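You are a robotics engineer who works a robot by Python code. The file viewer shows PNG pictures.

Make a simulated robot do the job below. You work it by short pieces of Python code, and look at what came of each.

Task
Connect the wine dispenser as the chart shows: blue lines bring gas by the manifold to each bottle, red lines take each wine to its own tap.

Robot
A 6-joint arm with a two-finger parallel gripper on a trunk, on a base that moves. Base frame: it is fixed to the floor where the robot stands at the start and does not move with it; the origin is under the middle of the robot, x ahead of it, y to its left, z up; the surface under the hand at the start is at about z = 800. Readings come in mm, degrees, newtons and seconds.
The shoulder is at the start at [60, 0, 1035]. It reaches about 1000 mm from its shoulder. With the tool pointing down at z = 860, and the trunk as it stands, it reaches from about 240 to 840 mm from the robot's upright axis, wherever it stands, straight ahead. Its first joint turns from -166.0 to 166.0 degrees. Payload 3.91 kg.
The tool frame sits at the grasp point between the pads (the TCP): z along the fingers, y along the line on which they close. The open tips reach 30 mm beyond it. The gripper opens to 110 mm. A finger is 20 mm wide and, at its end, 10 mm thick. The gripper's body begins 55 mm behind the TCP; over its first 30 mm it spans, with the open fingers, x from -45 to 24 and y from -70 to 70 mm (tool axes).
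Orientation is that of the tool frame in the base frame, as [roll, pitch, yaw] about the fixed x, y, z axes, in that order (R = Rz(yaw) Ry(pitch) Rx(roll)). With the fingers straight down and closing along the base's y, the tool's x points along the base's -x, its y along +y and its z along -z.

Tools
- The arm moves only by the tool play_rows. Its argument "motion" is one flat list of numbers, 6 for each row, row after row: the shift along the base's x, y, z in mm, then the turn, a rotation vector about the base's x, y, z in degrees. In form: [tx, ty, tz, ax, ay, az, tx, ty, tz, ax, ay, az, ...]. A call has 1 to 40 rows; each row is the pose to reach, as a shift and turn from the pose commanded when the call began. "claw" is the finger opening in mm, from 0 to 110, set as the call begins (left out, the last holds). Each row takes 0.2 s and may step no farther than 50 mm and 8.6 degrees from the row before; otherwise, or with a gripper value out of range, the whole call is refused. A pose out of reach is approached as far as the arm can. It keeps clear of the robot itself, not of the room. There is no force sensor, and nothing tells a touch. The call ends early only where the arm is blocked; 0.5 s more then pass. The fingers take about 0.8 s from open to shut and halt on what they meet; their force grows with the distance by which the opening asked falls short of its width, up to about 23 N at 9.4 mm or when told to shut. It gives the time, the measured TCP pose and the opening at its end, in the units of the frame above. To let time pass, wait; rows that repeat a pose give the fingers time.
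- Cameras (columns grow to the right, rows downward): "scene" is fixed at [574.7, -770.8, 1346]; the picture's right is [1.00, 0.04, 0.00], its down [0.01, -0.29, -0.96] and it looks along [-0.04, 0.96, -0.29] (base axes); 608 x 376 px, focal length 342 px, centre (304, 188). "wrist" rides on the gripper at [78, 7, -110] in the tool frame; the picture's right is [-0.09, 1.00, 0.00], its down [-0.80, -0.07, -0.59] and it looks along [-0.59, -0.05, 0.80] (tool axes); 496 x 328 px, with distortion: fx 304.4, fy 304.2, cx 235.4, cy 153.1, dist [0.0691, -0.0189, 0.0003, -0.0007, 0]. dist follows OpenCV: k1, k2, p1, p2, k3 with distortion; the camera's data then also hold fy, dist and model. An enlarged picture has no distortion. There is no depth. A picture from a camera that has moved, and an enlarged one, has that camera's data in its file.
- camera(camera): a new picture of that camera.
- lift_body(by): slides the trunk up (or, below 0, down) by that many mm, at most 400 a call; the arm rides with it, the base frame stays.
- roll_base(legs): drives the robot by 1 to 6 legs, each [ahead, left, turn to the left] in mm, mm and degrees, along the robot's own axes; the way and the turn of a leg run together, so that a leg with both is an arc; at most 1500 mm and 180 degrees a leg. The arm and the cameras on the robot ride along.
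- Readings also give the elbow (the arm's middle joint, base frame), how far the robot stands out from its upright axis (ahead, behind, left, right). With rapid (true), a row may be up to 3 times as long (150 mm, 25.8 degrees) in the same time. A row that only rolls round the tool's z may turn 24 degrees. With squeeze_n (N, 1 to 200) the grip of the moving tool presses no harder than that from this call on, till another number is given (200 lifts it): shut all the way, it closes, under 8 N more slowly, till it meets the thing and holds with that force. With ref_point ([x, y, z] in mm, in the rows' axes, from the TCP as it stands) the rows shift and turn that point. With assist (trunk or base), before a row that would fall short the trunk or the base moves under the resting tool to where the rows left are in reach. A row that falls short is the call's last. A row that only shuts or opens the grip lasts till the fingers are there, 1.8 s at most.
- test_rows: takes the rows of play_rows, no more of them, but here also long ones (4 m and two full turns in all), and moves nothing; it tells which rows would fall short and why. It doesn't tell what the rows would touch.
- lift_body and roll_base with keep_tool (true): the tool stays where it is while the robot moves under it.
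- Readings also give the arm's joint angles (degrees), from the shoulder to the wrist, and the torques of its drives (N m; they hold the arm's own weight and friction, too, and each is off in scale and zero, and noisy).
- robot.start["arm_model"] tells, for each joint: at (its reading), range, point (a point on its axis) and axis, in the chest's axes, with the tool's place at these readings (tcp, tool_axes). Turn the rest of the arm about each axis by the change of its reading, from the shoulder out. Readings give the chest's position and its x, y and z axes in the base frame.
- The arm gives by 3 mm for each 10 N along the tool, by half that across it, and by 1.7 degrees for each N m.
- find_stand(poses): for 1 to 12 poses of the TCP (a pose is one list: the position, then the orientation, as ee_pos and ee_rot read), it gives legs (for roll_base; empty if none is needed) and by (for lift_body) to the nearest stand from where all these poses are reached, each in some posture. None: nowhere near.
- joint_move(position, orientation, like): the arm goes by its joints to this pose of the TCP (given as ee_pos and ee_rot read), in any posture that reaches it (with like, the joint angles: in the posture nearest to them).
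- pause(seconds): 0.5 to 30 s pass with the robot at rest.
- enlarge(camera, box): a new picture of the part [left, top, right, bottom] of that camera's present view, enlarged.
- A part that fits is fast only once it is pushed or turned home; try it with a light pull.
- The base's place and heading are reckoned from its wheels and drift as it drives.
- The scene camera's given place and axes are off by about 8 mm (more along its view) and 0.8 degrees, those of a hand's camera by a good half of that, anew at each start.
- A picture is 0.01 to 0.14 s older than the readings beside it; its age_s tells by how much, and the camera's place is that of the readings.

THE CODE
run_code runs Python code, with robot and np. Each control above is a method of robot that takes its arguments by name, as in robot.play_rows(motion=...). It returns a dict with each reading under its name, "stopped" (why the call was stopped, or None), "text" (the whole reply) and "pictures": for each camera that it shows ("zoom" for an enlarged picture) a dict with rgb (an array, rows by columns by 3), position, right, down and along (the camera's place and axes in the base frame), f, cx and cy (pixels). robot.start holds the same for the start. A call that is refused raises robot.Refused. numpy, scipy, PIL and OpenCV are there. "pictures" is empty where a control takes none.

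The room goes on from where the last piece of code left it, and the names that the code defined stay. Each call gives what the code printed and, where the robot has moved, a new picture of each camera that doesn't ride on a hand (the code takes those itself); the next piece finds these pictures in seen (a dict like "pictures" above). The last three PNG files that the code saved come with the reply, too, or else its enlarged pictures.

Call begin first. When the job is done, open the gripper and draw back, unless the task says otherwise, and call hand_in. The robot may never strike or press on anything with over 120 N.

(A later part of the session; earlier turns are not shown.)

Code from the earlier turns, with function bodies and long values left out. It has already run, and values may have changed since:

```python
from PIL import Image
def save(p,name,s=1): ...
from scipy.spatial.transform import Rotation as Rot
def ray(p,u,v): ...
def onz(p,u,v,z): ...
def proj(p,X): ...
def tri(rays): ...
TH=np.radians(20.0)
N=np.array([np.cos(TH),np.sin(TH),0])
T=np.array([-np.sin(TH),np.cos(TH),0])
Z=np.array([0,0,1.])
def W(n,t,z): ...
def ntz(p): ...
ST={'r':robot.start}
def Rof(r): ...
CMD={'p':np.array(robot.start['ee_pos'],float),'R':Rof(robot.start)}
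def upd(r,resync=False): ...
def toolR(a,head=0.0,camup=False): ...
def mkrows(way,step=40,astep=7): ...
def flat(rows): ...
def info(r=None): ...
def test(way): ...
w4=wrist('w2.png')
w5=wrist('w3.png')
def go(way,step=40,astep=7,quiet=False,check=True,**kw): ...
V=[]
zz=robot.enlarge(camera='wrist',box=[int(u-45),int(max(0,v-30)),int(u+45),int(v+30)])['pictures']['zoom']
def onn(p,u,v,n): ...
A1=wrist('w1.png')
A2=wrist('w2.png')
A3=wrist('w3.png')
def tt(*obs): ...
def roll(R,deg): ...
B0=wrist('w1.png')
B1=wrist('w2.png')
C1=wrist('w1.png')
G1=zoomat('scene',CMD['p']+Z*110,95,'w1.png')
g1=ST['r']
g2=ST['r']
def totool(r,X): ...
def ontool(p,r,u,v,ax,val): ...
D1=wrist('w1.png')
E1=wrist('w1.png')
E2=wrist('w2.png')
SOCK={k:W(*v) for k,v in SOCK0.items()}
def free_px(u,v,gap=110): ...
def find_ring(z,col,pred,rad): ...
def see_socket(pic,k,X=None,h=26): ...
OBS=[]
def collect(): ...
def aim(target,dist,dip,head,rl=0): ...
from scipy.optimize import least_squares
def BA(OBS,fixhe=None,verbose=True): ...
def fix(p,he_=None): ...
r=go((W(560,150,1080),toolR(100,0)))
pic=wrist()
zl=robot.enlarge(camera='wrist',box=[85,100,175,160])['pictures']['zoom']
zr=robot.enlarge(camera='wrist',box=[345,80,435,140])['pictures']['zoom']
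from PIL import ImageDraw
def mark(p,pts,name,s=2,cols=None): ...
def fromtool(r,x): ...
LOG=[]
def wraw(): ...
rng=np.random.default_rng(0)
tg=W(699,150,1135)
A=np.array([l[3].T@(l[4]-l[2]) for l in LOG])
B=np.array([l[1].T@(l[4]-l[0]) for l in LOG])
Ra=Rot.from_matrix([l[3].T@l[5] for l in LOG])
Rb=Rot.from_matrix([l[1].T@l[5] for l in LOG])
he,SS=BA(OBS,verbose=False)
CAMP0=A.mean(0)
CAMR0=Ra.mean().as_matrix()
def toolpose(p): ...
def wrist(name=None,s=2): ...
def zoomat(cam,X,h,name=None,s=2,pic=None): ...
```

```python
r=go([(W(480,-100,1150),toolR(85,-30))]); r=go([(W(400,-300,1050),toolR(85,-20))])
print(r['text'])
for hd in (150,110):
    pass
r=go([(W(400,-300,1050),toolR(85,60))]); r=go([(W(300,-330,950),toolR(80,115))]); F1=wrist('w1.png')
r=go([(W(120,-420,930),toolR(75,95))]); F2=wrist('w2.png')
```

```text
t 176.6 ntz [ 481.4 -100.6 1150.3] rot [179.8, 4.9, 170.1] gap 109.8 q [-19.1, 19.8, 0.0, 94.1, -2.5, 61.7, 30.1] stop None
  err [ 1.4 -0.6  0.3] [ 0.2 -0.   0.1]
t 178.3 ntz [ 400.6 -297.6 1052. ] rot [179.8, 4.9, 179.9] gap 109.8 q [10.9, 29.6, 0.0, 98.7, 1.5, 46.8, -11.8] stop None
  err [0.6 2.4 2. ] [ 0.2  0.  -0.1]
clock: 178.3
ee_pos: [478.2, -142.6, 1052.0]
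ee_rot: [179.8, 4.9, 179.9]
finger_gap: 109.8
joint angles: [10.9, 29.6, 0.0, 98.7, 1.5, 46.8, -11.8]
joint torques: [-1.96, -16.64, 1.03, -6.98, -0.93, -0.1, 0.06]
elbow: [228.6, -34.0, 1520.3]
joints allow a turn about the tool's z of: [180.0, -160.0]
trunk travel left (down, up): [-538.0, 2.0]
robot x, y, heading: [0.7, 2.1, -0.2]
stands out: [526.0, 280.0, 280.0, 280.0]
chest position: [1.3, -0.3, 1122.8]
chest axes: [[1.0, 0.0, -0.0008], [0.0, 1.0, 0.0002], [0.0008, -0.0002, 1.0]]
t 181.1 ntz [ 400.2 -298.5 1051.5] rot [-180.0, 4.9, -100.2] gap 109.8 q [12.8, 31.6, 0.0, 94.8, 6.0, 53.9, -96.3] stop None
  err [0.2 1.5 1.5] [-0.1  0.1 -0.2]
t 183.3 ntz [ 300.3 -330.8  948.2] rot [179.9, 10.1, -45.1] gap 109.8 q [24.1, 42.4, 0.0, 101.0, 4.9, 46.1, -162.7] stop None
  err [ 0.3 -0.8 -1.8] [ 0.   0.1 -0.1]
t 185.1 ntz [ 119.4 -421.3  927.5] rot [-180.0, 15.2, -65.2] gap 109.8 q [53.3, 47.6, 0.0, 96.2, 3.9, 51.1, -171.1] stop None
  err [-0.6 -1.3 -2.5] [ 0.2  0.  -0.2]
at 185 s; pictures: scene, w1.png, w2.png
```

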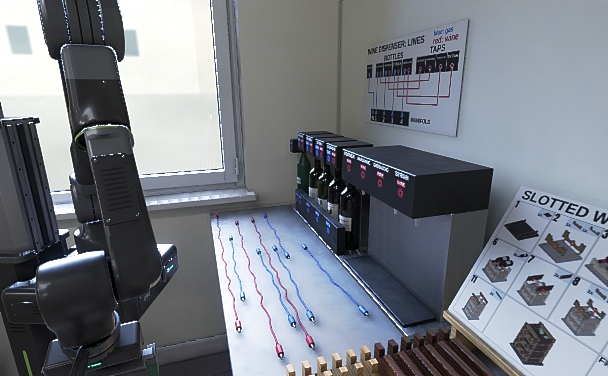

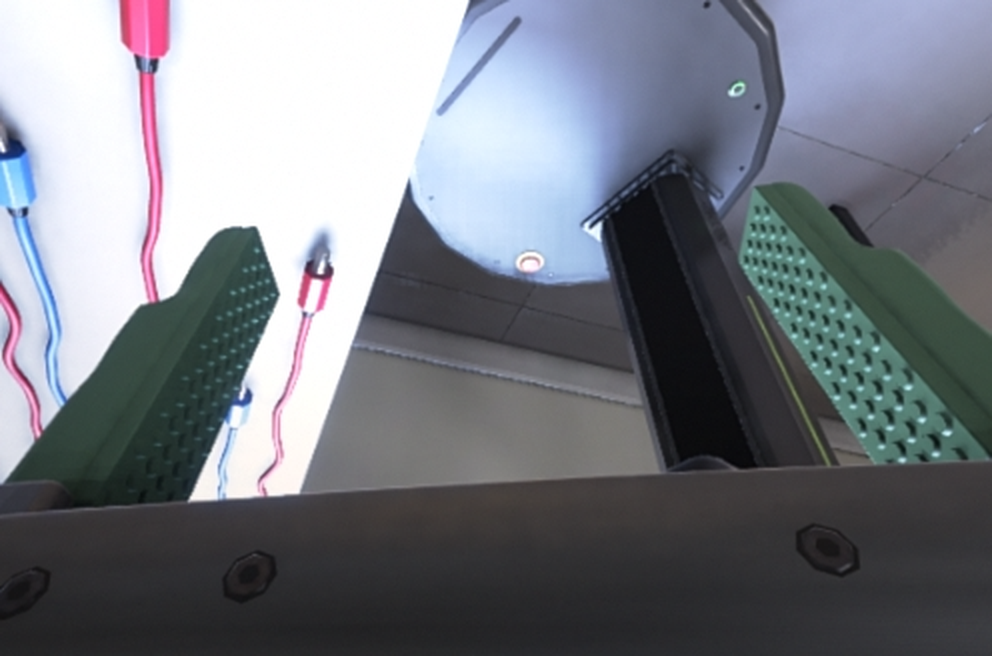

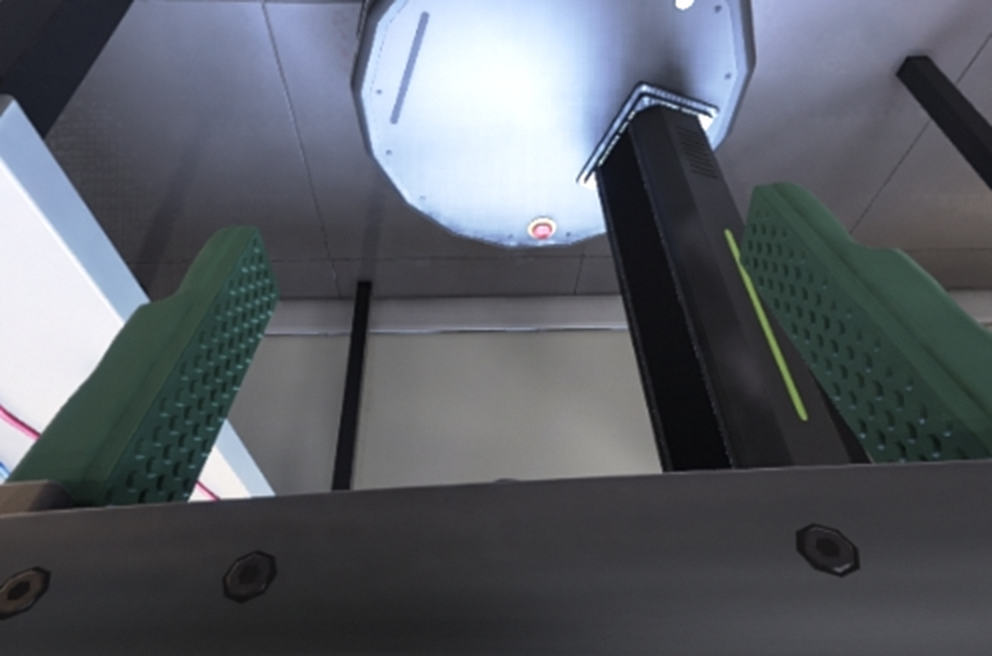

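```python
def tb(*obs):
    X,e=tri([ray(p,u/2,v/2) for p,u,v in obs]); return X,np.round(e,1)
print('collar near',tb((F1,672,150),(F2,641,83)),'far',tb((F1,582,222),(F2,577,180)))
print('green strip low end',tb((F1,749,297),(F2,728,230)))
print('estop',tb((F1,530,263),(F2,542,229)))
def vline(*obs):
    return tri([(np.r_[o[:2],0],np.r_[d[:2],0]/np.linalg.norm(d[:2])) for o,d in [ray(p,u/2,v/2) for p,u,v in obs]])[0]
print('mast band right edge',vline((F1,757,466),(F2,734,466)),'left edge',vline((F1,674,466),(F2,670,466)),'outer left',vline((F1,664,466),(F2,663,466)),'chamfer',vline((F1,790,466),(F2,790,466)))
print('leg foot',ntz(onz(F2,357/2,283/2,0)),ntz(onz(F2,372/2,283/2,0)),'wall foot',ntz(onz(F2,450/2,296/2,0)),ntz(onz(F1,500/2,345/2,0)))
r=go([(W(300,-330,1050),toolR(80,60))]); r=go([(W(480,-50,1150),toolR(80,0)),(W(520,400,1280),toolR(70,20))]); F3=wrist('w1.png')
r=go([(W(540,480,1130),toolR(65,25))]); F4=wrist('w2.png')
r=go([(W(450,560,1100),toolR(68,15))]); F5=wrist('w3.png')
```

```text
collar near (array([-95.2, -86.5, 248.6]), array([1.6, 1.6])) far (array([-86.6,  83.6, 257.1]), array([2.6, 2.6]))
green strip low end (array([-158.4,  -78.4,  504. ]), array([0.4, 0.4]))
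estop (array([-82.6, 200.4, 255.4]), array([1., 1.]))
mast band right edge [-105.2  -34.1    0. ] left edge [-108.4   53.5    0. ] outer left [-110.    66.3    0. ] chamfer [-160.  -43.    0.]
leg foot [391.4 646.2   0. ] [354.2 647.2  -0. ] wall foot [160.3 704.4   0. ] [-166.2  714.3    0. ]
t 186.8 ntz [ 298.9 -327.8 1048.7] rot [180.0, 9.9, -100.0] gap 109.8 q [27.2, 28.1, 0.0, 100.5, 11.6, 55.0, -114.0] stop None
  err [-1.1  2.2 -1.3] [-0.1  0.1  0. ]
t 192.1 ntz [ 522.   400.5 1280. ] rot [-180.0, 20.0, -140.3] gap 109.8 q [-71.3, 33.6, 0.0, 55.7, -10.8, 73.6, 33.2] stop None
  err [2.  0.5 0. ] [-0.   0.  -0.3]
t 193.6 ntz [ 537.7  480.8 1131.5] rot [179.7, 24.7, -135.3] gap 109.8 q [-74.8, 46.2, 0.0, 61.0, -15.1, 51.9, 37.2] stop None
  err [-2.3  0.8  1.5] [ 0.1  0.4 -0.2]
t 194.8 ntz [ 450.   560.8 1098.1] rot [-179.8, 22.2, -144.8] gap 109.8 q [-85.9, 51.7, 0.0, 56.4, -20.0, 59.2, 59.3] stop None
  err [-0.   0.8 -1.9] [-0.1 -0.2  0.1]
at 195 s; pictures: scene, w1.png, w2.png, w3.png
```

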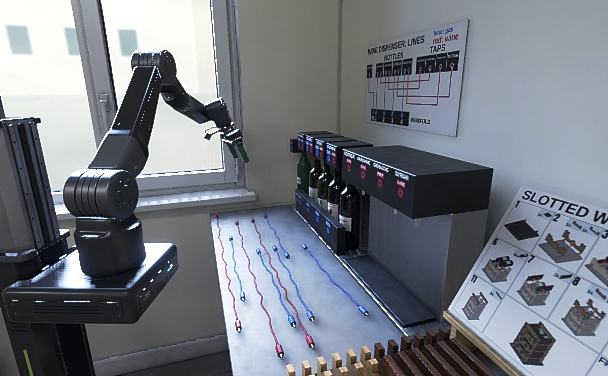

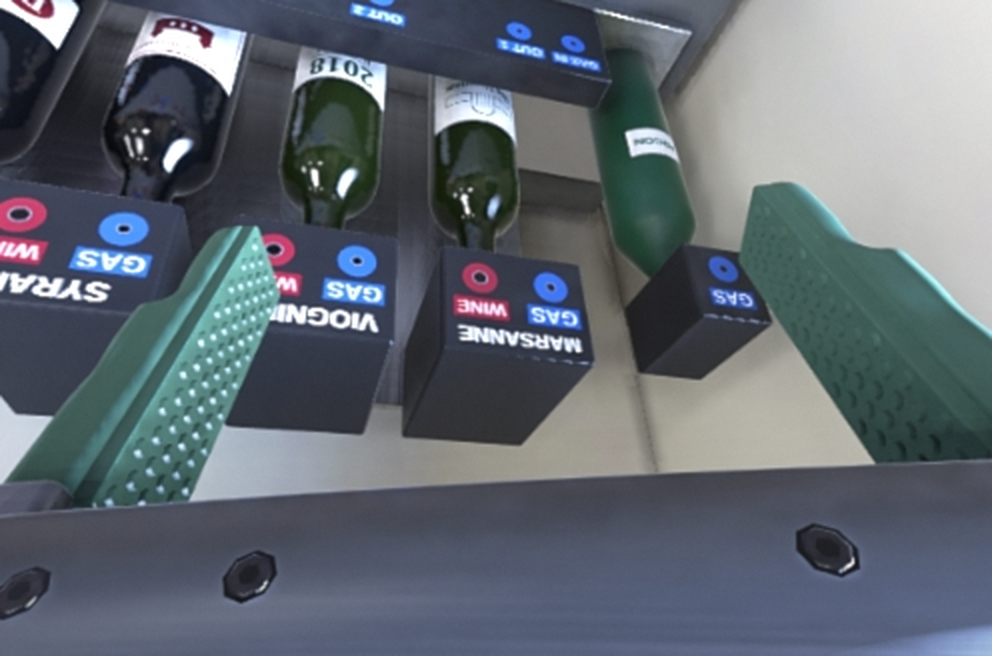

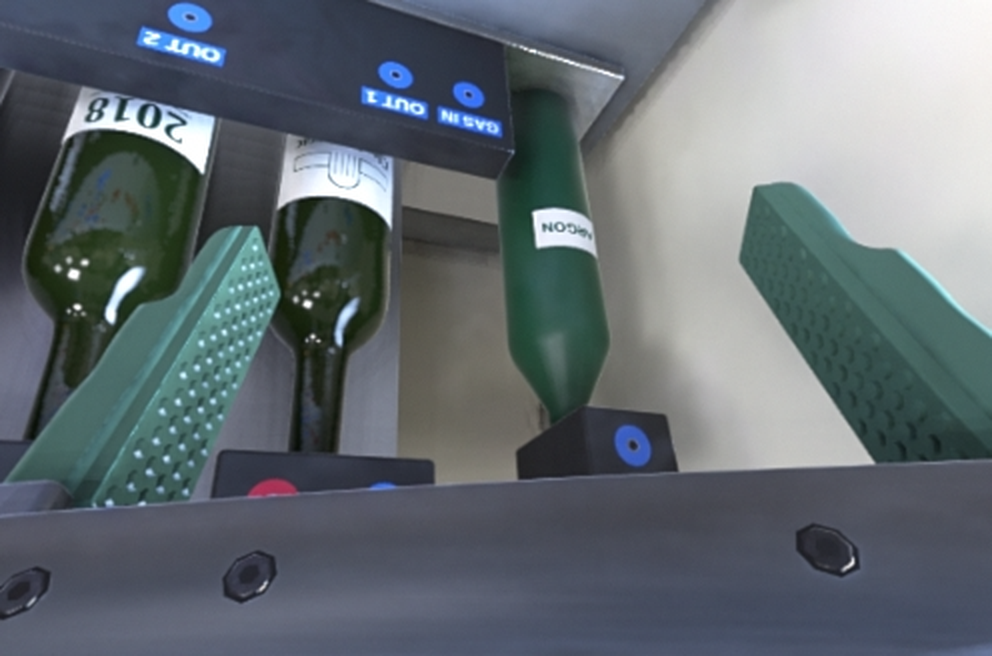

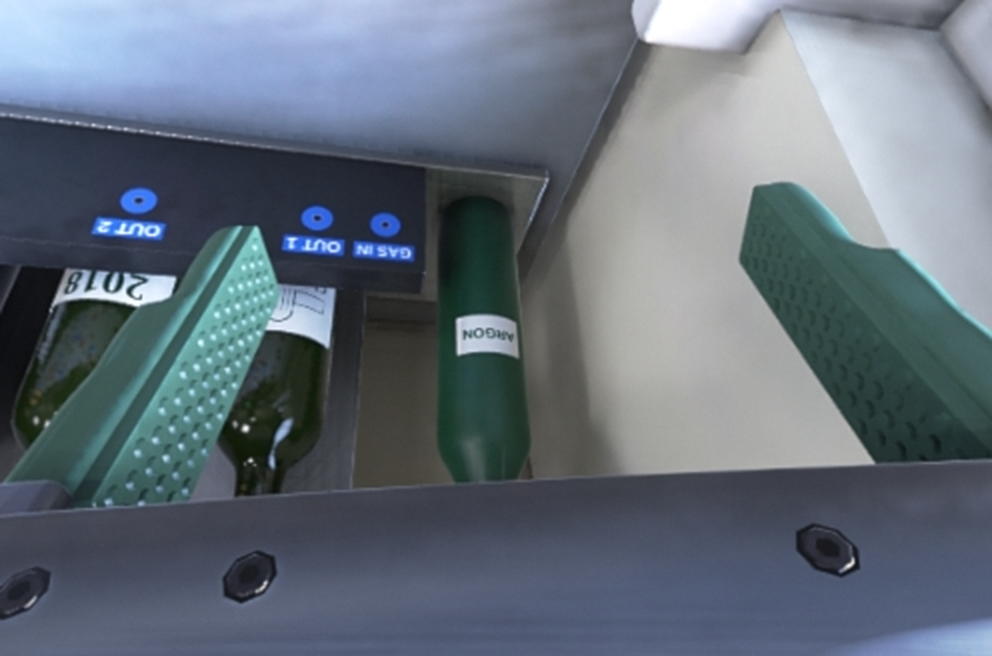

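```python
print('argon socket',tt((F3,723,268),(F4,632,445)))
print('IN',tt((F3,573,43),(F4,468,95),(F5,385,224)),'o1',tt((F3,518,32),(F4,396,75),(F5,317,218)))
print('reg bottom front R',tt((F3,686,245),(F4,586,407)),'L',tt((F3,742,253),(F4,667,414)))
print('reg top front',ntz(onn(F3,702/2,313/2,698)),ntz(onn(F3,772/2,322/2,698)))
zt=onn(F3,702/2,313/2,698)[2]; print('reg top rear',ntz(onz(F3,638/2,372/2,zt)),ntz(onz(F3,697/2,379/2,zt)))
print('head1 top front',ntz(onn(F3,441/2,343/2,698)),ntz(onn(F3,594/2,363/2,698)),'rear',ntz(onz(F3,403/2,435/2,1185)),ntz(onz(F3,521/2,444/2,1185)))
print('panel end',ntz(vline((F3,520,235),(F4,400,350),(F5,358,420))),ntz(onn(F4,400/2,350/2,830)),ntz(onn(F5,358/2,420/2,830)))
print('cyl centre',ntz(vline((F4,558,330),(F5,483,430))))
for u in (508,608): print(ntz(onn(F4,u/2,335/2,770)))
for u in (438,529): print(ntz(onn(F5,u/2,435/2,770)))
print('plate corner',tt((F3,691,32),(F4,625,73),(F5,549,175)))
print('manifold top corner',tt((F3,611,82),(F4,514,151),(F5,424,272)))
print('table corner',ntz(onz(F3,603/2,208/2,800)),'wall corner',ntz(vline((F3,650,440),(F5,527,455))),ntz(onn(F3,650/2,440/2,978)))
print('table left edge',ntz(onz(F5,636/2,45/2,800)),ntz(onz(F5,560/2,205/2,800)))
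def ont(p,u,v,t):
    o,d=ray(p,u,v); return o+d*(t-o@T)/(d@T)
print('sill',ntz(ont(F5,745/2,52/2,725)),ntz(ont(F5,780/2,10/2,725)))
w4f,w5f=fix(w4),fix(w5)
print('sill corner',[ntz(onz(w5f,u/2,v/2,zz_)) for u,v,zz_ in[(369,315,880),(369,315,860),(992,200,880),(546,250,800)]])
```

```text
argon socket (array([ 697.1,  618.7, 1100.9]), array([0.8, 0.8]))
IN (array([700.2, 541.8, 873.2]), array([1.2, 0.9, 0.4])) o1 (array([702. , 493.8, 871.5]), array([1.2, 1.1, 0.4]))
reg bottom front R (array([ 701.3,  598.3, 1081.3]), array([0.4, 0.4])) L (array([ 700.1,  643.9, 1081.2]), array([2.8, 2.8]))
reg top front [ 698.   592.1 1139.9] [ 698.   642.1 1139.8]
reg top rear [ 779.1  590.8 1139.9] [ 780.   639.7 1139.9]
head1 top front [ 698.   424.9 1182.2] [ 698.   512.3 1184.4] rear [ 819.5  425.5 1185. ] [ 820.7  511.  1185. ]
panel end [835.9 532.6   0. ] [830.  531.7 999. ] [830.  532.4 974.5]
cyl centre [757.3 620.9   0. ]
[ 770.   590.  1008.1]
[770.  668.2 997.7]
[ 770.   590.1 1007. ]
[ 770.   658.3 1004.6]
plate corner (array([703.6, 674.5, 802.6]), array([1.3, 1.2, 0.5]))
manifold top corner (array([701.8, 571.4, 912.1]), array([0.8, 0.9, 0.1]))
table corner [949.8 698.6 800. ] wall corner [977.1 715.3   0. ] [ 978.   715.9 1105.5]
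table left edge [581.4 698.4 800. ] [741.9 696.5 800. ]
sill [529.9 725.  873.1] [502.4 725.  878.9]
sill corner [array([526.7, 667.6, 880. ]), array([537.4, 689.5, 860. ]), array([-112.8,  670.8,  880. ]), array([312.9, 697.9, 800. ])]
at 195 s; pictures: none, as the robot has not moved
```

```python
AM=robot.start['arm_model']; JI=[0,1,3,4,5,6]
AT=np.array(AM['at']); PT=np.array(AM['point']); AX=np.array(AM['axis']); RG=np.array(AM['range'])
TCP0=np.array(AM['tcp']); TR0=np.array(AM['tool_axes']).T
def fk(q,chestR=np.eye(3),chestp=np.zeros(3)):
    R=chestR.copy();p=chestp.copy();out={}
    for j in JI:
        a=AX[j]/np.linalg.norm(AX[j]); Rj=Rot.from_rotvec(a*np.radians(q[j]-AT[j])).as_matrix()
        p=p+R@(PT[j]-Rj@PT[j]); R=R@Rj; out[j]=(R.copy(),p.copy())
    out['tool']=(R@TR0,R@TCP0+p); return out
def chest(r): return np.array(r['chest axes']).T,np.array(r['chest position'])
r=ST['r']; f=fk(r['joint angles'],*chest(r)); print(f['tool'][1],r['ee_pos'])
for g in(g1,g2): print(fk(g['joint angles'],*chest(g))['tool'][1]-g['ee_pos'])
# scene calibration from sockets
for k in SS:
    if k!='w1': SOCK[k]=SS[k]
for k,v in {'t4':(697.5,-282.7,1134.6),'w1':(698,450,1136),'g1':(698,494,1136),'ar':(697.5,618.5,1101)}.items(): SOCK[k]=W(*v)
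r=go([(W(450,300,1200),toolR(75,0)),(W(380,-430,1080),toolR(90,-90))],claw=0); g3=ST['r']
S=robot.camera(camera='scene')['pictures']['scene']
SO=[]
for k,X in SOCK.items():
    z=zoomat('scene',X,16,pic=S); pr=proj(z,X); rad=11*z['f']/((X-z['position'])@z['along'])
    b=find_ring(z,'r' if k[0] in 'tw' else 'b',pr,rad)
    if b and b[0]<2*rad: SO.append((k,(b[1]-z['cx'])/z['f'],(b[2]-z['cy'])/z['f'])); print(k,np.array(b[1:3])-pr,end=';')
G3=zoomat('scene',CMD['p']+Z*200-N*60,120,'w1.png')
```

```text
[ 228.9  680.1 1100.3] [231.0, 680.9, 1098.1]
[ 1.  -0.9 -1.1]
[ 1.1 -1.3 -0.9]
t 201.2 ntz [ 378.  -427.1 1079.3] rot [180.0, 0.1, 110.1] gap 0.0 q [24.5, 36.8, 0.0, 81.0, 0.1, 62.0, 45.4] stop None
  err [-2.   2.9 -0.7] [-0.1 -0.   0.1]
t4 [ 45.7 104.1];code26:23: RuntimeWarning: divide by zero encountered in divide
  x=pts@[np.cos(th),np.sin(th)]/(a/2); y=pts@[-np.sin(th),np.cos(th)]/(b/2)
numpy/_core/_methods.py:190: RuntimeWarning: invalid value encountered in subtract
  x = asanyarray(arr - arrmean)
at 201 s; pictures: scene, w1.png
```

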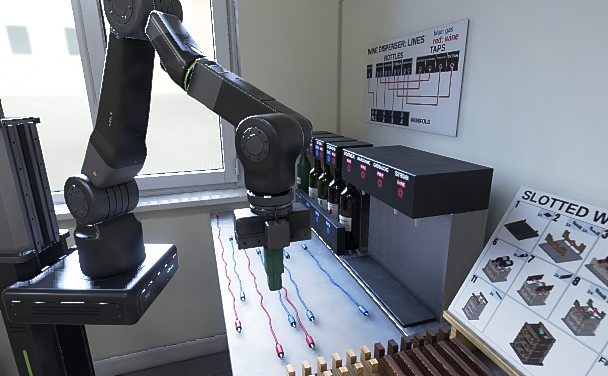

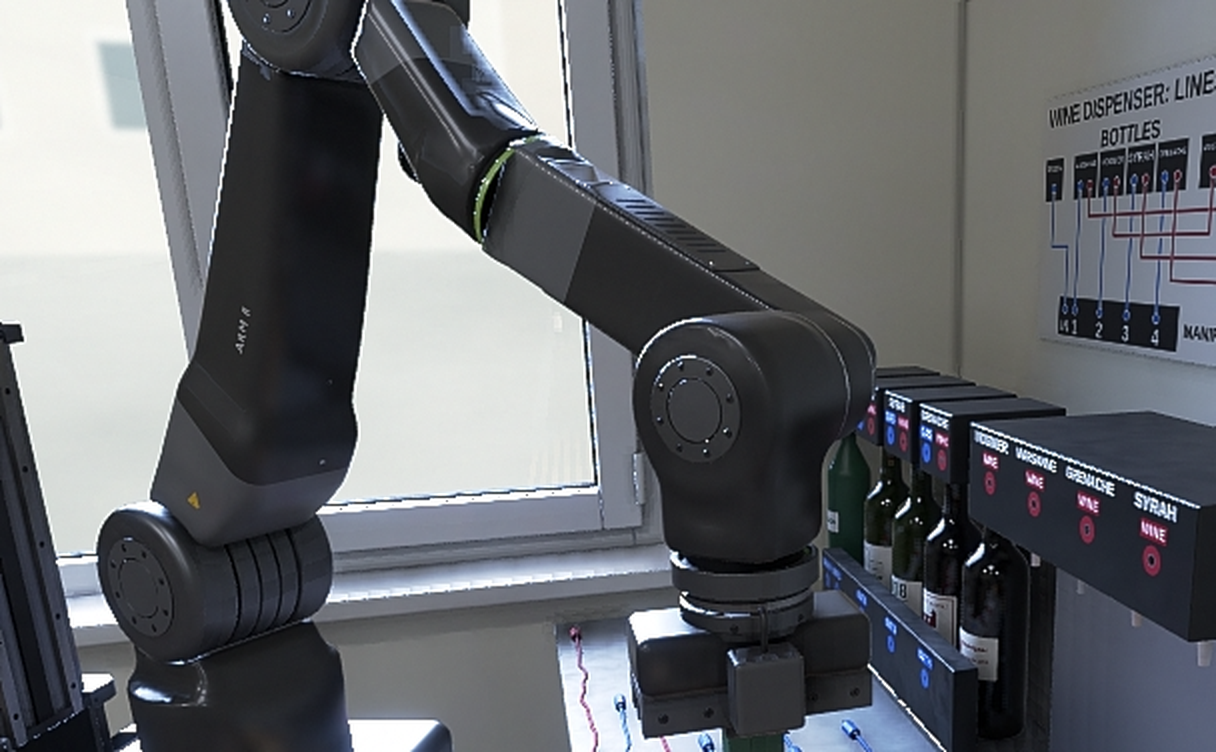

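```python
pk={'t1':(990,482),'t2':(1034,504),'t3':(1087,529),'t4':(1152,560),'g4':(926,450),'w4':(942,458),'g3':(890,434),'w3':(902,440),'o4':(924,678),'o3':(891,643)}
SP=[(SOCK[k],G3,u/2-.25,v/2-.25) for k,(u,v) in pk.items()]
SP+=[(W(971.2,362,1268.2),G3,1065/2,308/2),(fromtool(g1,[-24,-57,-55+0]),G1,466/2,535/2)][:1]
SP+=[(onz(w3f:=fix(V[1]),0,0,0)*0+W(312,698,800),G3,556/2,622/2)]
def fitscene(SP):
    def res(h):
        return np.r_[np.concatenate([(proj(fix(p,h),X)-[u,v])/p['f']*np.linalg.norm(X-p['position']) for X,p,u,v in SP]),h[:3]/8,h[3:]/0.8]
    s=least_squares(res,np.zeros(6),loss='soft_l1'); print(s.x.round(2).tolist(),res(s.x)[:-6].round(1).tolist()); return s.x
hs=fitscene(SP)
# link-local sample points (in arm_model's chest axes at its reading)
a4=AX[4]/np.linalg.norm(AX[4]); a5=AX[5]/np.linalg.norm(AX[5]); a6=AX[6]/np.linalg.norm(AX[6]); e3=np.cross(a4,a5)
WC=PT[5]; FH=WC-a5*((WC-PT[4])@a5); print('lateral',(FH-WC)@a5,'len',(FH-PT[4])@a4)
def cylpts(c,ax,r,lo,hi,n=16,m=3):
    u=np.cross(ax,[0.3,0.2,1]);u/=np.linalg.norm(u);v=np.cross(ax,u)
    return np.array([c+ax*s+r*(np.cos(t)*u+np.sin(t)*v) for s in np.linspace(lo,hi,m) for t in np.linspace(0,2*np.pi,n,endpoint=False)])
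def fore(hw=23,ht=29):
    P=[FH-a4*s+a5*y+e3*x for s in np.linspace(0,225,26) for y in(-hw,0,hw) for x in(-ht,0,ht) if x or y]
    return np.r_[P,cylpts(FH,a5,35,-hw,hw)]
def hand(): return np.r_[cylpts(WC,a5,37,-38,40),cylpts(WC,a6,37,0,100)]
def overlay(p,r,name):
    f=fk(r['joint angles'],*chest(r)); d=np.array(r['ee_pos'])-f['tool'][1]
    im=Image.fromarray(p['rgb']).resize((1216,752),Image.LANCZOS); D=ImageDraw.Draw(im)
    for P,j,c in((fore(),4,'red'),(hand(),5,'yellow')):
        for u,v in proj(fix(p,hs),P@f[j][0].T+f[j][1]+d): D.ellipse([2*u-.5,2*v-.5,2*u+1.5,2*v+1.5],fill=c)
    im.save(name)
overlay(G3,g3,'w1.png'); overlay(G1,g1,'w2.png')
r=go([(W(230,-480,1050),toolR(90,-50))]); g4=ST['r']; G4=zoomat('scene',CMD['p']+Z*250,110); overlay(G4,g4,'w3.png')
```

```text
[1.71, -6.22, 13.19, 1.07, -0.42, 0.4] [-0.2, -0.1, -0.5, -0.5, -0.4, -0.2, -0.6, -0.3, 0.6, 1.4, 0.3, 0.9, 1.2, 0.1, 2.3, 0.4, 0.7, -0.7, -0.2, 0.6, -0.7, -0.9, -1.1, -0.3]
lateral 65.14073587950561 len 244.77059565229462
t 202.9 ntz [ 226.1 -476.4 1048.4] rot [179.8, -0.2, 149.9] gap 0.0 q [41.8, 36.1, 0.0, 88.2, 0.0, 55.8, -11.7] stop None
  err [-3.9  3.6 -1.6] [ 0.3 -0.  -0.1]
at 203 s; pictures: scene, w1.png, w2.png, w3.png
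```

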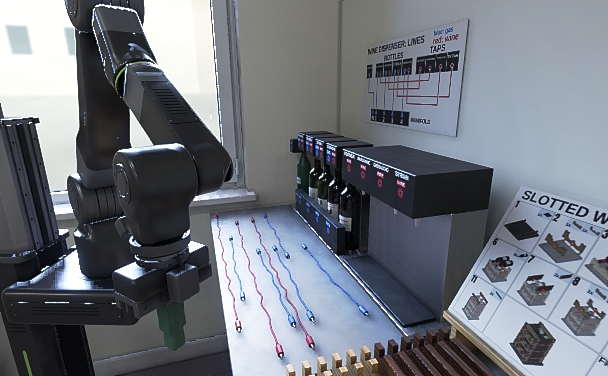

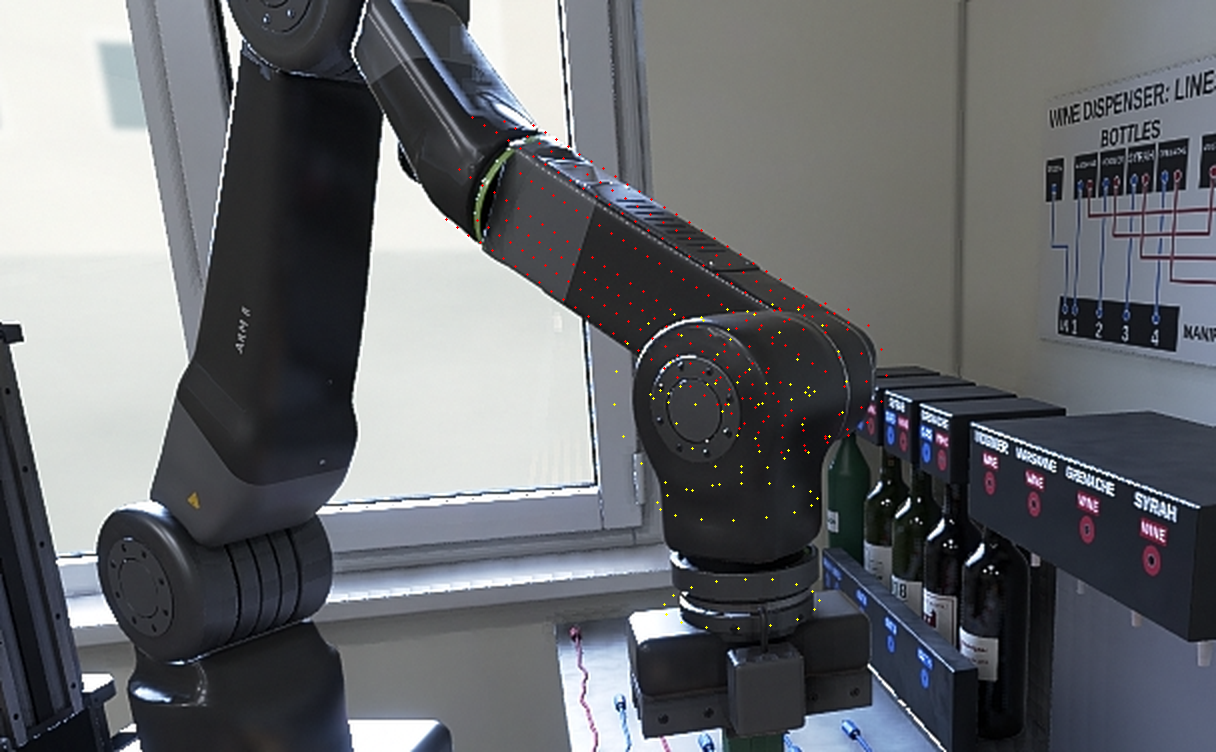

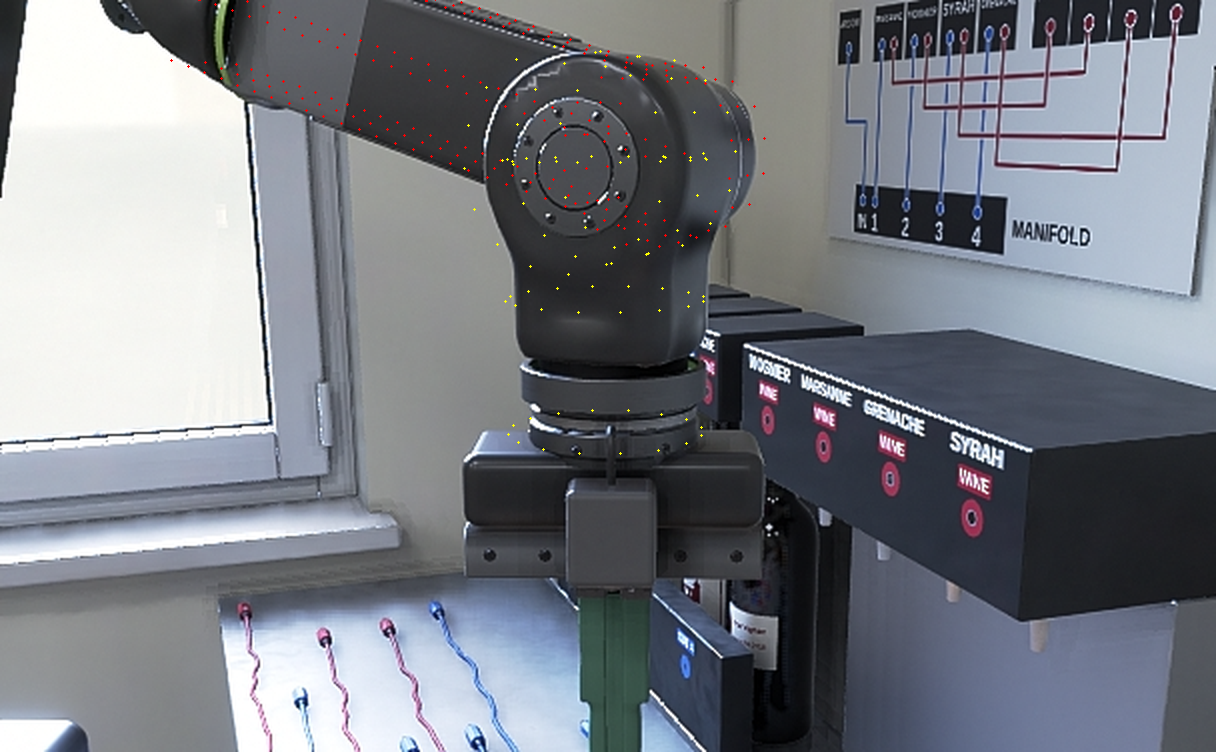

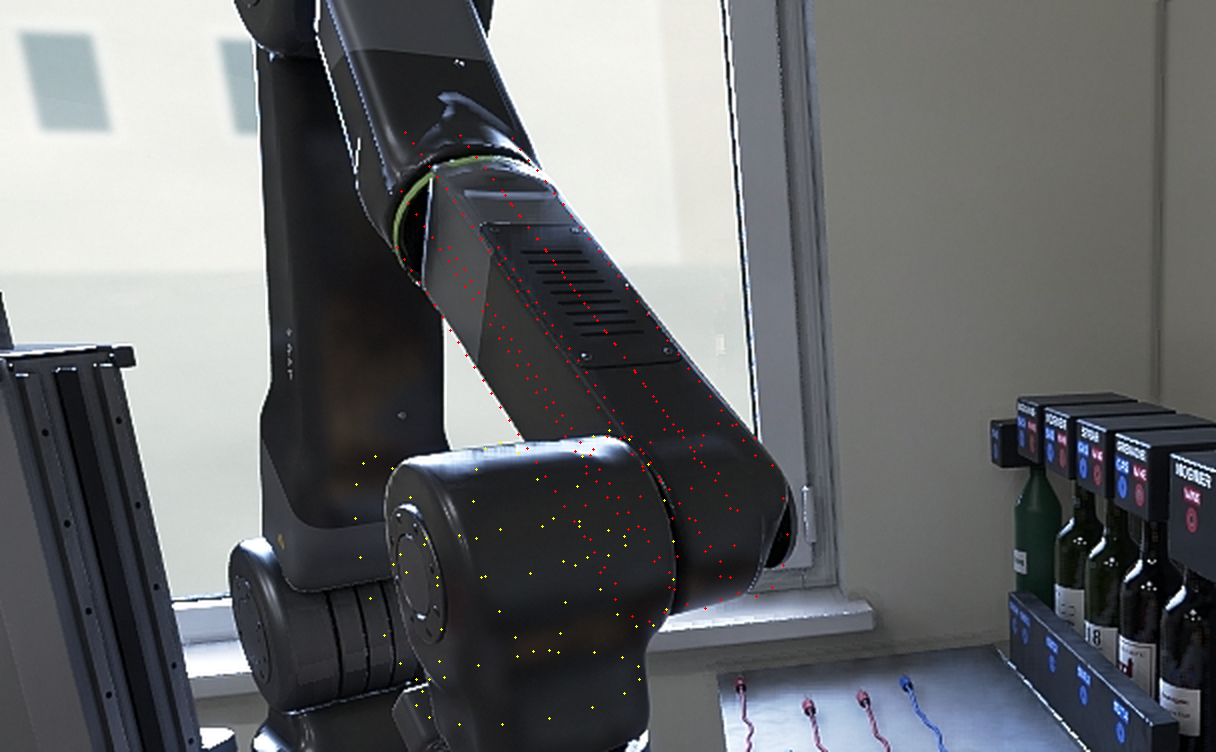

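```python
from scipy.optimize import minimize
M_=np.c_[N,T,Z]   # ntz -> base
def boxpts(x,y,z,k=(3,3,3)):
    return np.array([[a,b,c] for a in np.linspace(*x,k[0]) for b in np.linspace(*y,k[1]) for c in np.linspace(*z,k[2])])
GP=np.r_[boxpts((-24,24),(-57,57),(-101,-55),(3,5,3)),boxpts((-46,-24),(-17,17),(-97,-55)),boxpts((62,105),(-16,20),(-132,-92)),boxpts((-10,10),(-30,30),(-55,0))]
FP=np.r_[[FH-a4*s+a5*y+e3*x for s in np.linspace(0,230,47) for y in(-22,-11,0,11,22) for x in(-29,-15,0,15,29) if abs(x)==29 or abs(y)==22],cylpts(FH,a5,33,-22,22),cylpts(FH,a5,24,22,32)]
HP=np.r_[cylpts(WC,a5,37,-33,42),cylpts(WC,a6,37,0,105)]
ua=(PT[3]-PT[1]); ua/=np.linalg.norm(ua); uo=np.cross(ua,a5)
UP=np.array([PT[1]+ua*s+a5*y+uo*x for s in np.linspace(0,433,30) for y in(-55,0,55) for x in(-50,50)])
EP=np.r_[cylpts(PT[3],a5,52,-62,62),cylpts(FH,a4,42,-330,-220)]
def sdbox(P,lo,hi):
    d=np.maximum(np.array(lo)-P,P-np.array(hi)); return np.linalg.norm(np.maximum(d,0),axis=1)+np.minimum(d.max(1),0)
OB={'wall':((977,-2e3,0),(2e3,2e3,3e3)),'lwall':((-2e3,715,0),(2e3,2e3,3e3)),'chart':((970,-116,1225),(980,425,1520)),
'panel':((829,69,800),(841,533,1161)),'heads':((697,84,1100),(828,513,1186)),'reg':((697,591,1080),(781,643,1141)),'tower':((697,-332,800),(898,42,1184)),'plate':((690,-350,700),(901,676,809))}
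def clear(q,cR,cp,detail=False):
    f=fk(q,cR,cp); Rt,pt=f['tool']
    parts={'grip':GP@Rt.T+pt,'fore':FP@f[4][0].T+f[4][1],'hand':HP@f[5][0].T+f[5][1],'upper':UP@f[1][0].T+f[1][1],'elbow':EP@f[3][0].T+f[3][1]}
    out={}
    for a,P in parts.items():
        for b,(lo,hi) in OB.items(): out[a,b]=sdbox(P,lo,hi).min()
        out[a,'cyl']=np.maximum(np.hypot(P[:,0]-757,P[:,1]-619)-37,P[:,2]-1080).min()
    if detail: return sorted([(round(float(v),1),k) for k,v in out.items()])[:5]
    return np.array(list(out.values()))
def ik(p,R,cR,cp,q0):
    def res(x):
        q=np.array(q0,float); q[JI]=x; Rt,pt=fk(q,cR,cp)['tool']
        return np.r_[pt-p,200*Rot.from_matrix(Rt@R.T).as_rotvec()]
    s=least_squares(res,np.array(q0,float)[JI],method='lm'); q=np.array(q0,float); q[JI]=s.x
    return q,np.linalg.norm(s.fun)
def Rn(lt,ln,yaw,camside):
    """tool rotation in ntz; top leans lt deg to +t, ln deg to +n; camera on camside of t"""
    R0=np.c_[[0,camside,0],[camside,0,0],[0,0,-1.]]
    return Rot.from_rotvec([0,np.radians(ln),0]).as_matrix()@Rot.from_rotvec([-np.radians(lt),0,0]).as_matrix()@Rot.from_rotvec([0,0,np.radians(yaw)]).as_matrix()@R0
print(np.linalg.det(Rn(0,0,0,1)))
def stand(bn,bt,ph): return Rot.from_rotvec([0,0,np.radians(ph)]).as_matrix(),np.array([bn,bt,1124.])
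for cs in(1,-1):
  for bt in(355,):
    for lt in(0,5,10,15,20,25,30,40):
      for ln in(-4,0):
        R=Rn(lt,ln,0,cs); tip=np.array([921 if ln<0 else 915,492,803+10*np.sin(np.radians(lt))]); cR,cp=stand(403,bt,0)
        q,e=ik(tip-30*R[:,2],R,cR,cp,[-25,50,0,105,0,25,25+90*cs])
        print(cs,bt,lt,ln,q.round(0),round(e,1),clear(q,cR,cp,True)[:3])
```

```text
1.0
1 355 0 -4 [-25.  60.   0.  95.  -5.  21. 120.] 0.0 [(-24.4, ('fore', 'heads')), (-5.7, ('fore', 'panel')), (5.1, ('grip', 'wall'))]
1 355 0 0 [-25.  60.   0.  92.  -0.  27. 115.] 0.0 [(-19.0, ('fore', 'heads')), (-6.0, ('fore', 'panel')), (5.0, ('grip', 'wall'))]
1 355 5 -4 [-27.  61.   0.  96. -16.  23. 132.] 0.0 [(-17.6, ('fore', 'heads')), (-5.7, ('fore', 'panel')), (4.9, ('grip', 'wall'))]
1 355 5 0 [-27.  61.   0.  93.  -9.  29. 125.] 0.0 [(-14.8, ('fore', 'heads')), (-5.7, ('fore', 'panel')), (5.0, ('grip', 'wall'))]
1 355 10 -4 [-29.  61.   0.  95. -24.  27. 142.] 0.0 [(-9.1, ('fore', 'heads')), (-5.6, ('fore', 'panel')), (4.7, ('grip', 'wall'))]
1 355 10 0 [-29.  62.   0.  93. -17.  32. 134.] 0.0 [(-6.1, ('fore', 'heads')), (-5.9, ('fore', 'panel')), (5.0, ('grip', 'wall'))]
1 355 15 -4 [-31.  62.   0.  95. -30.  31. 148.] 0.0 [(-0.1, ('fore', 'heads')), (1.2, ('fore', 'panel')), (4.4, ('grip', 'wall'))]
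1 355 15 0 [-31.  62.   0.  92. -23.  36. 140.] 0.0 [(1.8, ('fore', 'panel')), (2.3, ('fore', 'heads')), (5.0, ('grip', 'wall'))]
1 355 20 -4 [-33.  63.   0.  93. -33.  36. 153.] 0.0 [(4.1, ('grip', 'wall')), (6.7, ('fore', 'reg')), (10.6, ('fore', 'heads'))]
1 355 20 0 [-32.  64.   0.  91. -27.  40. 145.] 0.0 [(5.0, ('grip', 'wall')), (11.1, ('fore', 'reg')), (12.4, ('fore', 'panel'))]
1 355 25 -4 [-34.  65.   0.  92. -36.  41. 156.] 0.0 [(0.3, ('fore', 'reg')), (3.8, ('grip', 'wall')), (6.2, ('fore', 'cyl'))]
1 355 25 0 [-34.  65.   0.  89. -30.  44. 149.] 0.0 [(3.6, ('fore', 'reg')), (5.0, ('grip', 'wall')), (10.5, ('fore', 'cyl'))]
1 355 30 -4 [-36.  66.   0.  90. -38.  46. 158.] 0.0 [(-5.5, ('fore', 'reg')), (0.7, ('fore', 'cyl')), (3.4, ('grip', 'wall'))]
1 355 30 0 [-36.  66.   0.  88. -33.  49. 152.] 0.0 [(-1.3, ('fore', 'reg')), (4.7, ('fore', 'cyl')), (5.0, ('grip', 'wall'))]
1 355 40 -4 [-38.  70.   0.  85. -40.  57. 162.] 0.0 [(-13.4, ('fore', 'reg')), (-8.4, ('fore', 'cyl')), (2.6, ('grip', 'wall'))]
1 355 40 0 [-38.  70.   0.  84. -36.  59. 156.] 0.0 [(-12.7, ('fore', 'reg')), (-6.6, ('fore', 'cyl')), (5.0, ('grip', 'wall'))]
-1 355 0 -4 [-25.  60.   0.  95.  -5.  21. -60.] 0.0 [(-24.4, ('fore', 'heads')), (-5.8, ('fore', 'panel')), (5.1, ('grip', 'wall'))]
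-1 355 0 0 [-25.  60.   0.  93.  -0.  27. -65.] 0.0 [(-19.0, ('fore', 'heads')), (-6.0, ('fore', 'panel')), (5.0, ('grip', 'wall'))]
-1 355 5 -4 [-27.  61.   0.  96. -16.  23. -48.] 0.0 [(-17.5, ('fore', 'heads')), (-5.8, ('fore', 'panel')), (4.9, ('grip', 'wall'))]
-1 355 5 0 [-27.  61.   0.  93.  -9.  29. -55.] 0.0 [(-14.8, ('fore', 'heads')), (-5.8, ('fore', 'panel')), (5.0, ('grip', 'wall'))]
-1 355 10 -4 [-29.  61.   0.  96. -24.  27. -38.] 0.0 [(-9.0, ('fore', 'heads')), (-5.7, ('fore', 'panel')), (4.7, ('grip', 'wall'))]
-1 355 10 0 [-29.  62.   0.  93. -17.  32. -46.] 0.0 [(-6.0, ('fore', 'heads')), (-5.9, ('fore', 'panel')), (5.0, ('grip', 'wall'))]
-1 355 15 -4 [-31.  62.   0.  95. -30.  31. -32.] 0.0 [(-0.1, ('fore', 'heads')), (1.3, ('fore', 'panel')), (4.4, ('grip', 'wall'))]
-1 355 15 0 [-31.  62.   0.  92. -23.  36. -40.] 0.0 [(1.8, ('fore', 'panel')), (2.4, ('fore', 'heads')), (5.0, ('grip', 'wall'))]
-1 355 20 -4 [-33.  63.   0.  93. -33.  36. -27.] 0.0 [(4.1, ('grip', 'wall')), (6.6, ('fore', 'reg')), (10.7, ('fore', 'heads'))]
-1 355 20 0 [-32.  64.   0.  91. -27.  40. -35.] 0.0 [(5.0, ('grip', 'wall')), (11.0, ('fore', 'reg')), (12.5, ('fore', 'panel'))]
-1 355 25 -4 [-34.  65.   0.  92. -36.  41. -24.] 0.0 [(0.2, ('fore', 'reg')), (3.8, ('grip', 'wall')), (6.2, ('fore', 'cyl'))]
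-1 355 25 0 [-34.  65.   0.  89. -30.  44. -31.] 0.0 [(3.5, ('fore', 'reg')), (5.0, ('grip', 'wall')), (10.4, ('fore', 'cyl'))]
-1 355 30 -4 [-36.  66.   0.  90. -38.  46. -22.] 0.0 [(-5.5, ('fore', 'reg')), (0.7, ('fore', 'cyl')), (3.4, ('grip', 'wall'))]
-1 355 30 0 [-36.  66.   0.  88. -33.  49. -28.] 0.0 [(-1.3, ('fore', 'reg')), (4.6, ('fore', 'cyl')), (5.0, ('grip', 'wall'))]
-1 355 40 -4 [-38.  70.   0.  85. -40.  57. -18.] 0.0 [(-13.4, ('fore', 'reg')), (-8.5, ('fore', 'cyl')), (2.6, ('grip', 'wall'))]
-1 355 40 0 [-38.  70.   0.  84. -36.  59. -24.] 0.0 [(-12.8, ('fore', 'reg')), (-6.6, ('fore', 'cyl')), (5.0, ('grip', 'wall'))]
at 203 s; pictures: none, as the robot has not moved
```

```python
cR,cp=stand(403,355,0)
q=[-32,64,0,91,-27,40,-35]
R=Rn(20,-1,0,-1)
for zt in (806,850,900,950,1000,1050,1100,1150,1200,1260):
    s=''
    for tt_ in (492,512,532):
        tip=np.array([912,tt_,zt]); q,e=ik(tip-30*R[:,2],R,cR,cp,q); c=clear(q,cR,cp,True); s+=str(c[:2])+' | '
    print(zt,q.round(0),s)
SN={k:ntz(X) for k,X in SOCK.items()}
O=np.zeros(3)
def W(n,t,z): return O+n*N+t*T+z*Z
def dW(n,t,z): return n*N+t*T+z*Z
def ntz(p): p=np.array(p,float)-O; return np.array([p@N,p@T,p[2]])
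def dntz(p): p=np.array(p,float); return np.array([p@N,p@T,p[2]])
def onn(p,u,v,n):
    o,d=ray(p,u,v); return o+d*(n-(o-O)@N)/(d@N)
def ont(p,u,v,t):
    o,d=ray(p,u,v); return o+d*(t-(o-O)@T)/(d@T)
def onz(p,u,v,z):
    o,d=ray(p,u,v); return o+d*(z+O[2]-o[2])/d[2]
def go(way,step=40,astep=7,quiet=False,check=True,**kw):
    if isinstance(way,tuple): way=[way]
    if check:
        rows=mkrows(way,step,astep)
        if len(rows)>40: rows=mkrows(way,120,20)
        tx=robot.test_rows(motion=flat(rows[:40]))['text']
        if 'every row is in reach' not in tx: raise RuntimeError(tx)
    rows=mkrows(way,step,astep)
    while rows:
        ch,rows=rows[:40],rows[40:]
        r=robot.play_rows(motion=flat(ch),**kw); upd(r)
        if r['stopped']:
            print('STOPPED',r['text']); upd(r,True); raise RuntimeError('stopped')
        CMD['p'],CMD['R']=ch[-1]
        e=np.array(r['ee_pos'])-CMD['p']; ea=Rot.from_matrix(Rof(r)@CMD['R'].T).as_rotvec(degrees=True)
        if np.linalg.norm(e)>15 or 'short' in r['text']:
            print('SHORT?',e,r['text']); upd(r,True); raise RuntimeError('short')
    if not quiet: info(r); print('  err',dntz(e),dntz(ea))
    return r
r=go([(W(420,-300,1250),toolR(75,-10)),(W(430,-150,1400),toolR(50,-10))],claw=110)
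r=go([(np.array([440,0,1420.]),toolR(45,-20))])
print(r['text'])
```

```text
806 [-37.  64.   0.  88. -25.  42. -32.] [(8.1, ('fore', 'reg')), (9.3, ('grip', 'wall'))] | [(0.9, ('fore', 'reg')), (6.2, ('fore', 'cyl'))] | [(-6.0, ('fore', 'reg')), (-2.0, ('fore', 'cyl'))] | 
850 [-37.  59.   0.  89. -23.  46. -35.] [(9.3, ('grip', 'wall')), (11.7, ('grip', 'panel'))] | [(4.3, ('fore', 'reg')), (9.3, ('grip', 'wall'))] | [(-4.2, ('fore', 'reg')), (8.2, ('fore', 'cyl'))] | 
900 [-37.  53.   0.  89. -21.  51. -37.] [(9.3, ('grip', 'wall')), (11.7, ('grip', 'panel'))] | [(9.3, ('grip', 'wall')), (11.8, ('grip', 'panel'))] | [(9.3, ('grip', 'wall')), (11.3, ('fore', 'reg'))] | 
950 [-37.  48.   0.  89. -20.  57. -40.] [(9.3, ('grip', 'wall')), (11.7, ('grip', 'panel'))] | [(9.3, ('grip', 'wall')), (11.8, ('grip', 'panel'))] | [(9.3, ('grip', 'wall')), (13.6, ('grip', 'panel'))] | 
1000 [-37.  43.   0.  87. -19.  63. -42.] [(9.3, ('grip', 'wall')), (11.7, ('grip', 'panel'))] | [(9.3, ('grip', 'wall')), (11.8, ('grip', 'panel'))] | [(9.3, ('grip', 'wall')), (13.6, ('grip', 'panel'))] | 
1050 [-37.  38.   0.  85. -18.  69. -45.] [(9.3, ('grip', 'wall')), (12.1, ('grip', 'panel'))] | [(9.3, ('grip', 'wall')), (12.1, ('grip', 'panel'))] | [(9.3, ('grip', 'wall')), (13.6, ('grip', 'panel'))] | 
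1100 [-37.  35.   0.  82. -17.  76. -47.] [(9.3, ('grip', 'wall')), (19.2, ('grip', 'panel'))] | [(9.3, ('grip', 'wall')), (19.4, ('hand', 'wall'))] | [(9.3, ('grip', 'wall')), (18.7, ('fore', 'lwall'))] | 
1150 [-37.  31.   0.  78. -17.  83. -49.] [(9.3, ('grip', 'wall')), (19.6, ('hand', 'wall'))] | [(9.3, ('grip', 'wall')), (19.5, ('hand', 'wall'))] | [(9.3, ('grip', 'wall')), (17.1, ('fore', 'lwall'))] | 
1200 [-37.  29.   0.  73. -16.  90. -51.] [(9.3, ('grip', 'wall')), (19.8, ('hand', 'wall'))] | [(9.3, ('grip', 'wall')), (19.6, ('hand', 'wall'))] | [(9.3, ('grip', 'wall')), (15.3, ('fore', 'lwall'))] | 
1260 [-37.  28.   0.  65. -17.  99. -54.] [(9.3, ('grip', 'wall')), (20.1, ('hand', 'wall'))] | [(9.3, ('grip', 'wall')), (19.9, ('hand', 'wall'))] | [(9.3, ('grip', 'wall')), (13.5, ('fore', 'lwall'))] | 
Traceback (most recent call last):
  File "code38", line 40, in <module>
    r=go([(W(420,-300,1250),toolR(75,-10)),(W(430,-150,1400),toolR(50,-10))],claw=110)
  File "code38", line 27, in go
    if 'every row is in reach' not in tx: raise RuntimeError(tx)
                                          ^^^^^^^^^^^^^^^^^^^^^^
RuntimeError: would fall short: row 15 (row 15: the arm would meet the robot's body; short by 30.0 mm and 3.0 degrees; the last pose is in reach with the trunk moved by -100.0 mm; with assist the robot looks for a place from which the rows are in reach)
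at 203 s; pictures: scene
```

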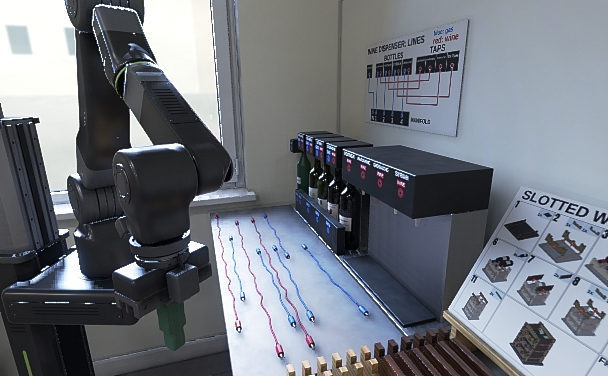

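```python
r=go([(W(420,-300,1250),toolR(80,-10)),(np.array([450,-30,1320.]),toolR(80,-20))],claw=110)
print(r['text'])
d=W(0,345,0)
r=robot.roll_base(legs=[[float(d[0]),float(d[1]),0],[0,0,20]]); upd(r,True); print(r['text']); print(ntz([*r['robot x, y, heading'][:2],0]))
```

```text
t 206.6 ntz [ 410.9 -178.6 1319.6] rot [179.8, 10.1, 179.9] gap 109.9 q [-6.2, 4.5, 0.0, 82.9, -1.0, 82.4, 6.5] stop None
  err [-1.7  3.5 -0.4] [ 0.2 -0.2 -0.1]
clock: 206.6
ee_pos: [447.2, -27.3, 1319.6]
ee_rot: [179.8, 10.1, 179.9]
finger_gap: 109.9
joint angles: [-6.2, 4.5, 0.0, 82.9, -1.0, 82.4, 6.5]
joint torques: [-1.6, -8.45, 0.72, -10.53, -1.02, -0.19, -0.01]
elbow: [44.8, -3.1, 1555.1]
joints allow a turn about the tool's z of: [160.0, -170.0]
trunk travel left (down, up): [-538.0, 2.0]
robot x, y, heading: [0.7, 2.1, -0.2]
stands out: [481.0, 280.0, 280.0, 280.0]
chest position: [0.1, 0.3, 1121.5]
chest axes: [[1.0, 0.0, -0.0003], [0.0, 1.0, 0.0], [0.0003, 0.0, 1.0]]
clock: 210.1
ee_pos: [316.1, 448.5, 1319.9]
ee_rot: [179.8, 10.0, -160.2]
finger_gap: 109.9
joint angles: [-6.2, 4.6, 0.0, 82.9, -1.0, 82.4, 6.5]
joint torques: [-1.16, -9.04, 1.0, -10.73, -0.96, -0.15, -0.01]
elbow: [-68.3, 333.4, 1553.1]
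trunk travel left (down, up): [-538.0, 2.0]
robot x, y, heading: [-115.0, 322.5, 20.0]
stands out: [482.0, 280.0, 280.0, 280.0]
chest position: [-114.4, 320.6, 1122.3]
chest axes: [[0.9396, 0.3422, -0.0003], [-0.3422, 0.9396, 0.0], [0.0003, 0.0001, 1.0]]
[  2.2 342.4   0. ]
at 210 s; pictures: scene
```

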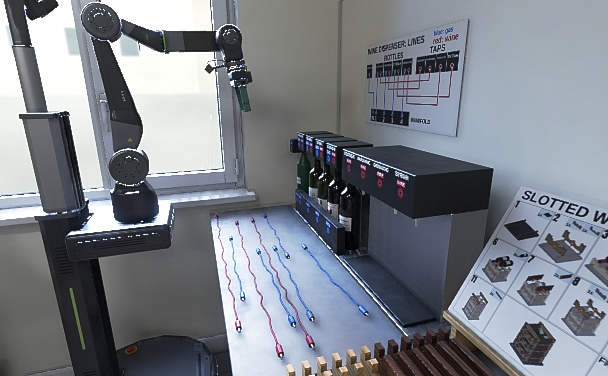

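```python
SN={}
for i in range(4):
    g=149.3+115*(3-i); SN['g%d'%(i+1)]=np.array([698,g,1135.5]); SN['w%d'%(i+1)]=np.array([698,g-44,1135.5]); SN['o%d'%(i+1)]=np.array([698,g,875.]); SN['t%d'%(i+1)]=np.array([698,-12.7-90*i,1135.5])
SN['in']=np.array([698,542,875.]); SN['ar']=np.array([698,618.5,1101.])
def sight(keys=None,h=26,tol=1.8):
    pic=wrist(); out=[]
    for k in (keys or SN):
        X=W(*SN[k])
        if (X-pic['position'])@pic['along']<50: continue
        u,v=proj(pic,X)
        if not free_px(u,v,ST['r']['finger_gap']): continue
        z=zoomat('wrist',X,h,pic=pic); pr=proj(z,X); rad=11*z['f']/((X-z['position'])@z['along'])
        with np.errstate(all='ignore'): b=find_ring(z,'r' if k[0] in 'tw' else 'b',pr,rad)
        if b is None or b[0]>tol*rad: continue
        out.append((k,*ray(z,b[1],b[2])))
    return out
def reloc(obs):
    global N,T,O,TH
    def res(x):
        n=np.array([np.cos(x[0]),np.sin(x[0]),0]);t=np.array([-n[1],n[0],0]);out=[]
        for k,o,d in obs:
            X=x[1:]+SN[k][0]*n+SN[k][1]*t+SN[k][2]*Z; out+=list(np.cross(X-o,d))
        return np.array(out)
    s=least_squares(res,np.r_[TH,O],loss='soft_l1',f_scale=0.7,x_scale=[.002,1,1,1])
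    old=W(698,350,1000)
    TH=s.x[0];O=s.x[1:];N=np.array([np.cos(TH),np.sin(TH),0]);T=np.array([-N[1],N[0],0])
    e=np.linalg.norm(res(s.x).reshape(-1,3),axis=1)
    print('TH',round(np.degrees(TH),2),'O',O,'shift',dntz(W(698,350,1000)-old),[(k,round(float(a),1)) for (k,_,_),a in zip(obs,e)])
def basepos():
    x,y,h=ST['r']['robot x, y, heading']; return ntz([x,y,0])[:2],round(h-np.degrees(TH),2)
obs=[]
for v in [(W(698,480,1135),290,20,15,0),(W(698,400,1135),290,25,-15,0),(W(698,200,1135),290,20,-20,0),(W(698,300,900),330,45,0,0),(W(698,480,900),330,45,10,0)]:
    go(aim(*v),quiet=True); obs+=sight(h=34)
reloc(obs); print(basepos())
r=go([(W(420,420,1150),toolR(90,40)),(W(150,560,1050),toolR(95,30))][:1]); H1=wrist('w1.png')
```

```text
TH 19.74 O [ 2.8 -1.6 -1.3] shift [ 3.7 -5.6 -1.3] [('g1', 1.2), ('w1', 1.1), ('w1', 1.5), ('g2', 1.4), ('w2', 1.4), ('o4', 1.0), ('g3', 0.6), ('w3', 0.6), ('g4', 0.7), ('w4', 0.8), ('o2', 0.4), ('o3', 0.8), ('o1', 0.4), ('o2', 1.1), ('o3', 1.5), ('in', 0.3)]
(array([ -1.4, 344.8]), np.float64(0.26))
t 220.3 ntz [ 419.1  418.5 1150.2] rot [-179.7, 0.2, -120.5] gap 109.9 q [-22.0, 14.0, 0.0, 100.9, -0.1, 64.8, -17.4] stop None
  err [-0.9 -1.5  0.2] [-0.1 -0.3 -0.2]
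at 220 s; pictures: scene, w1.png
```

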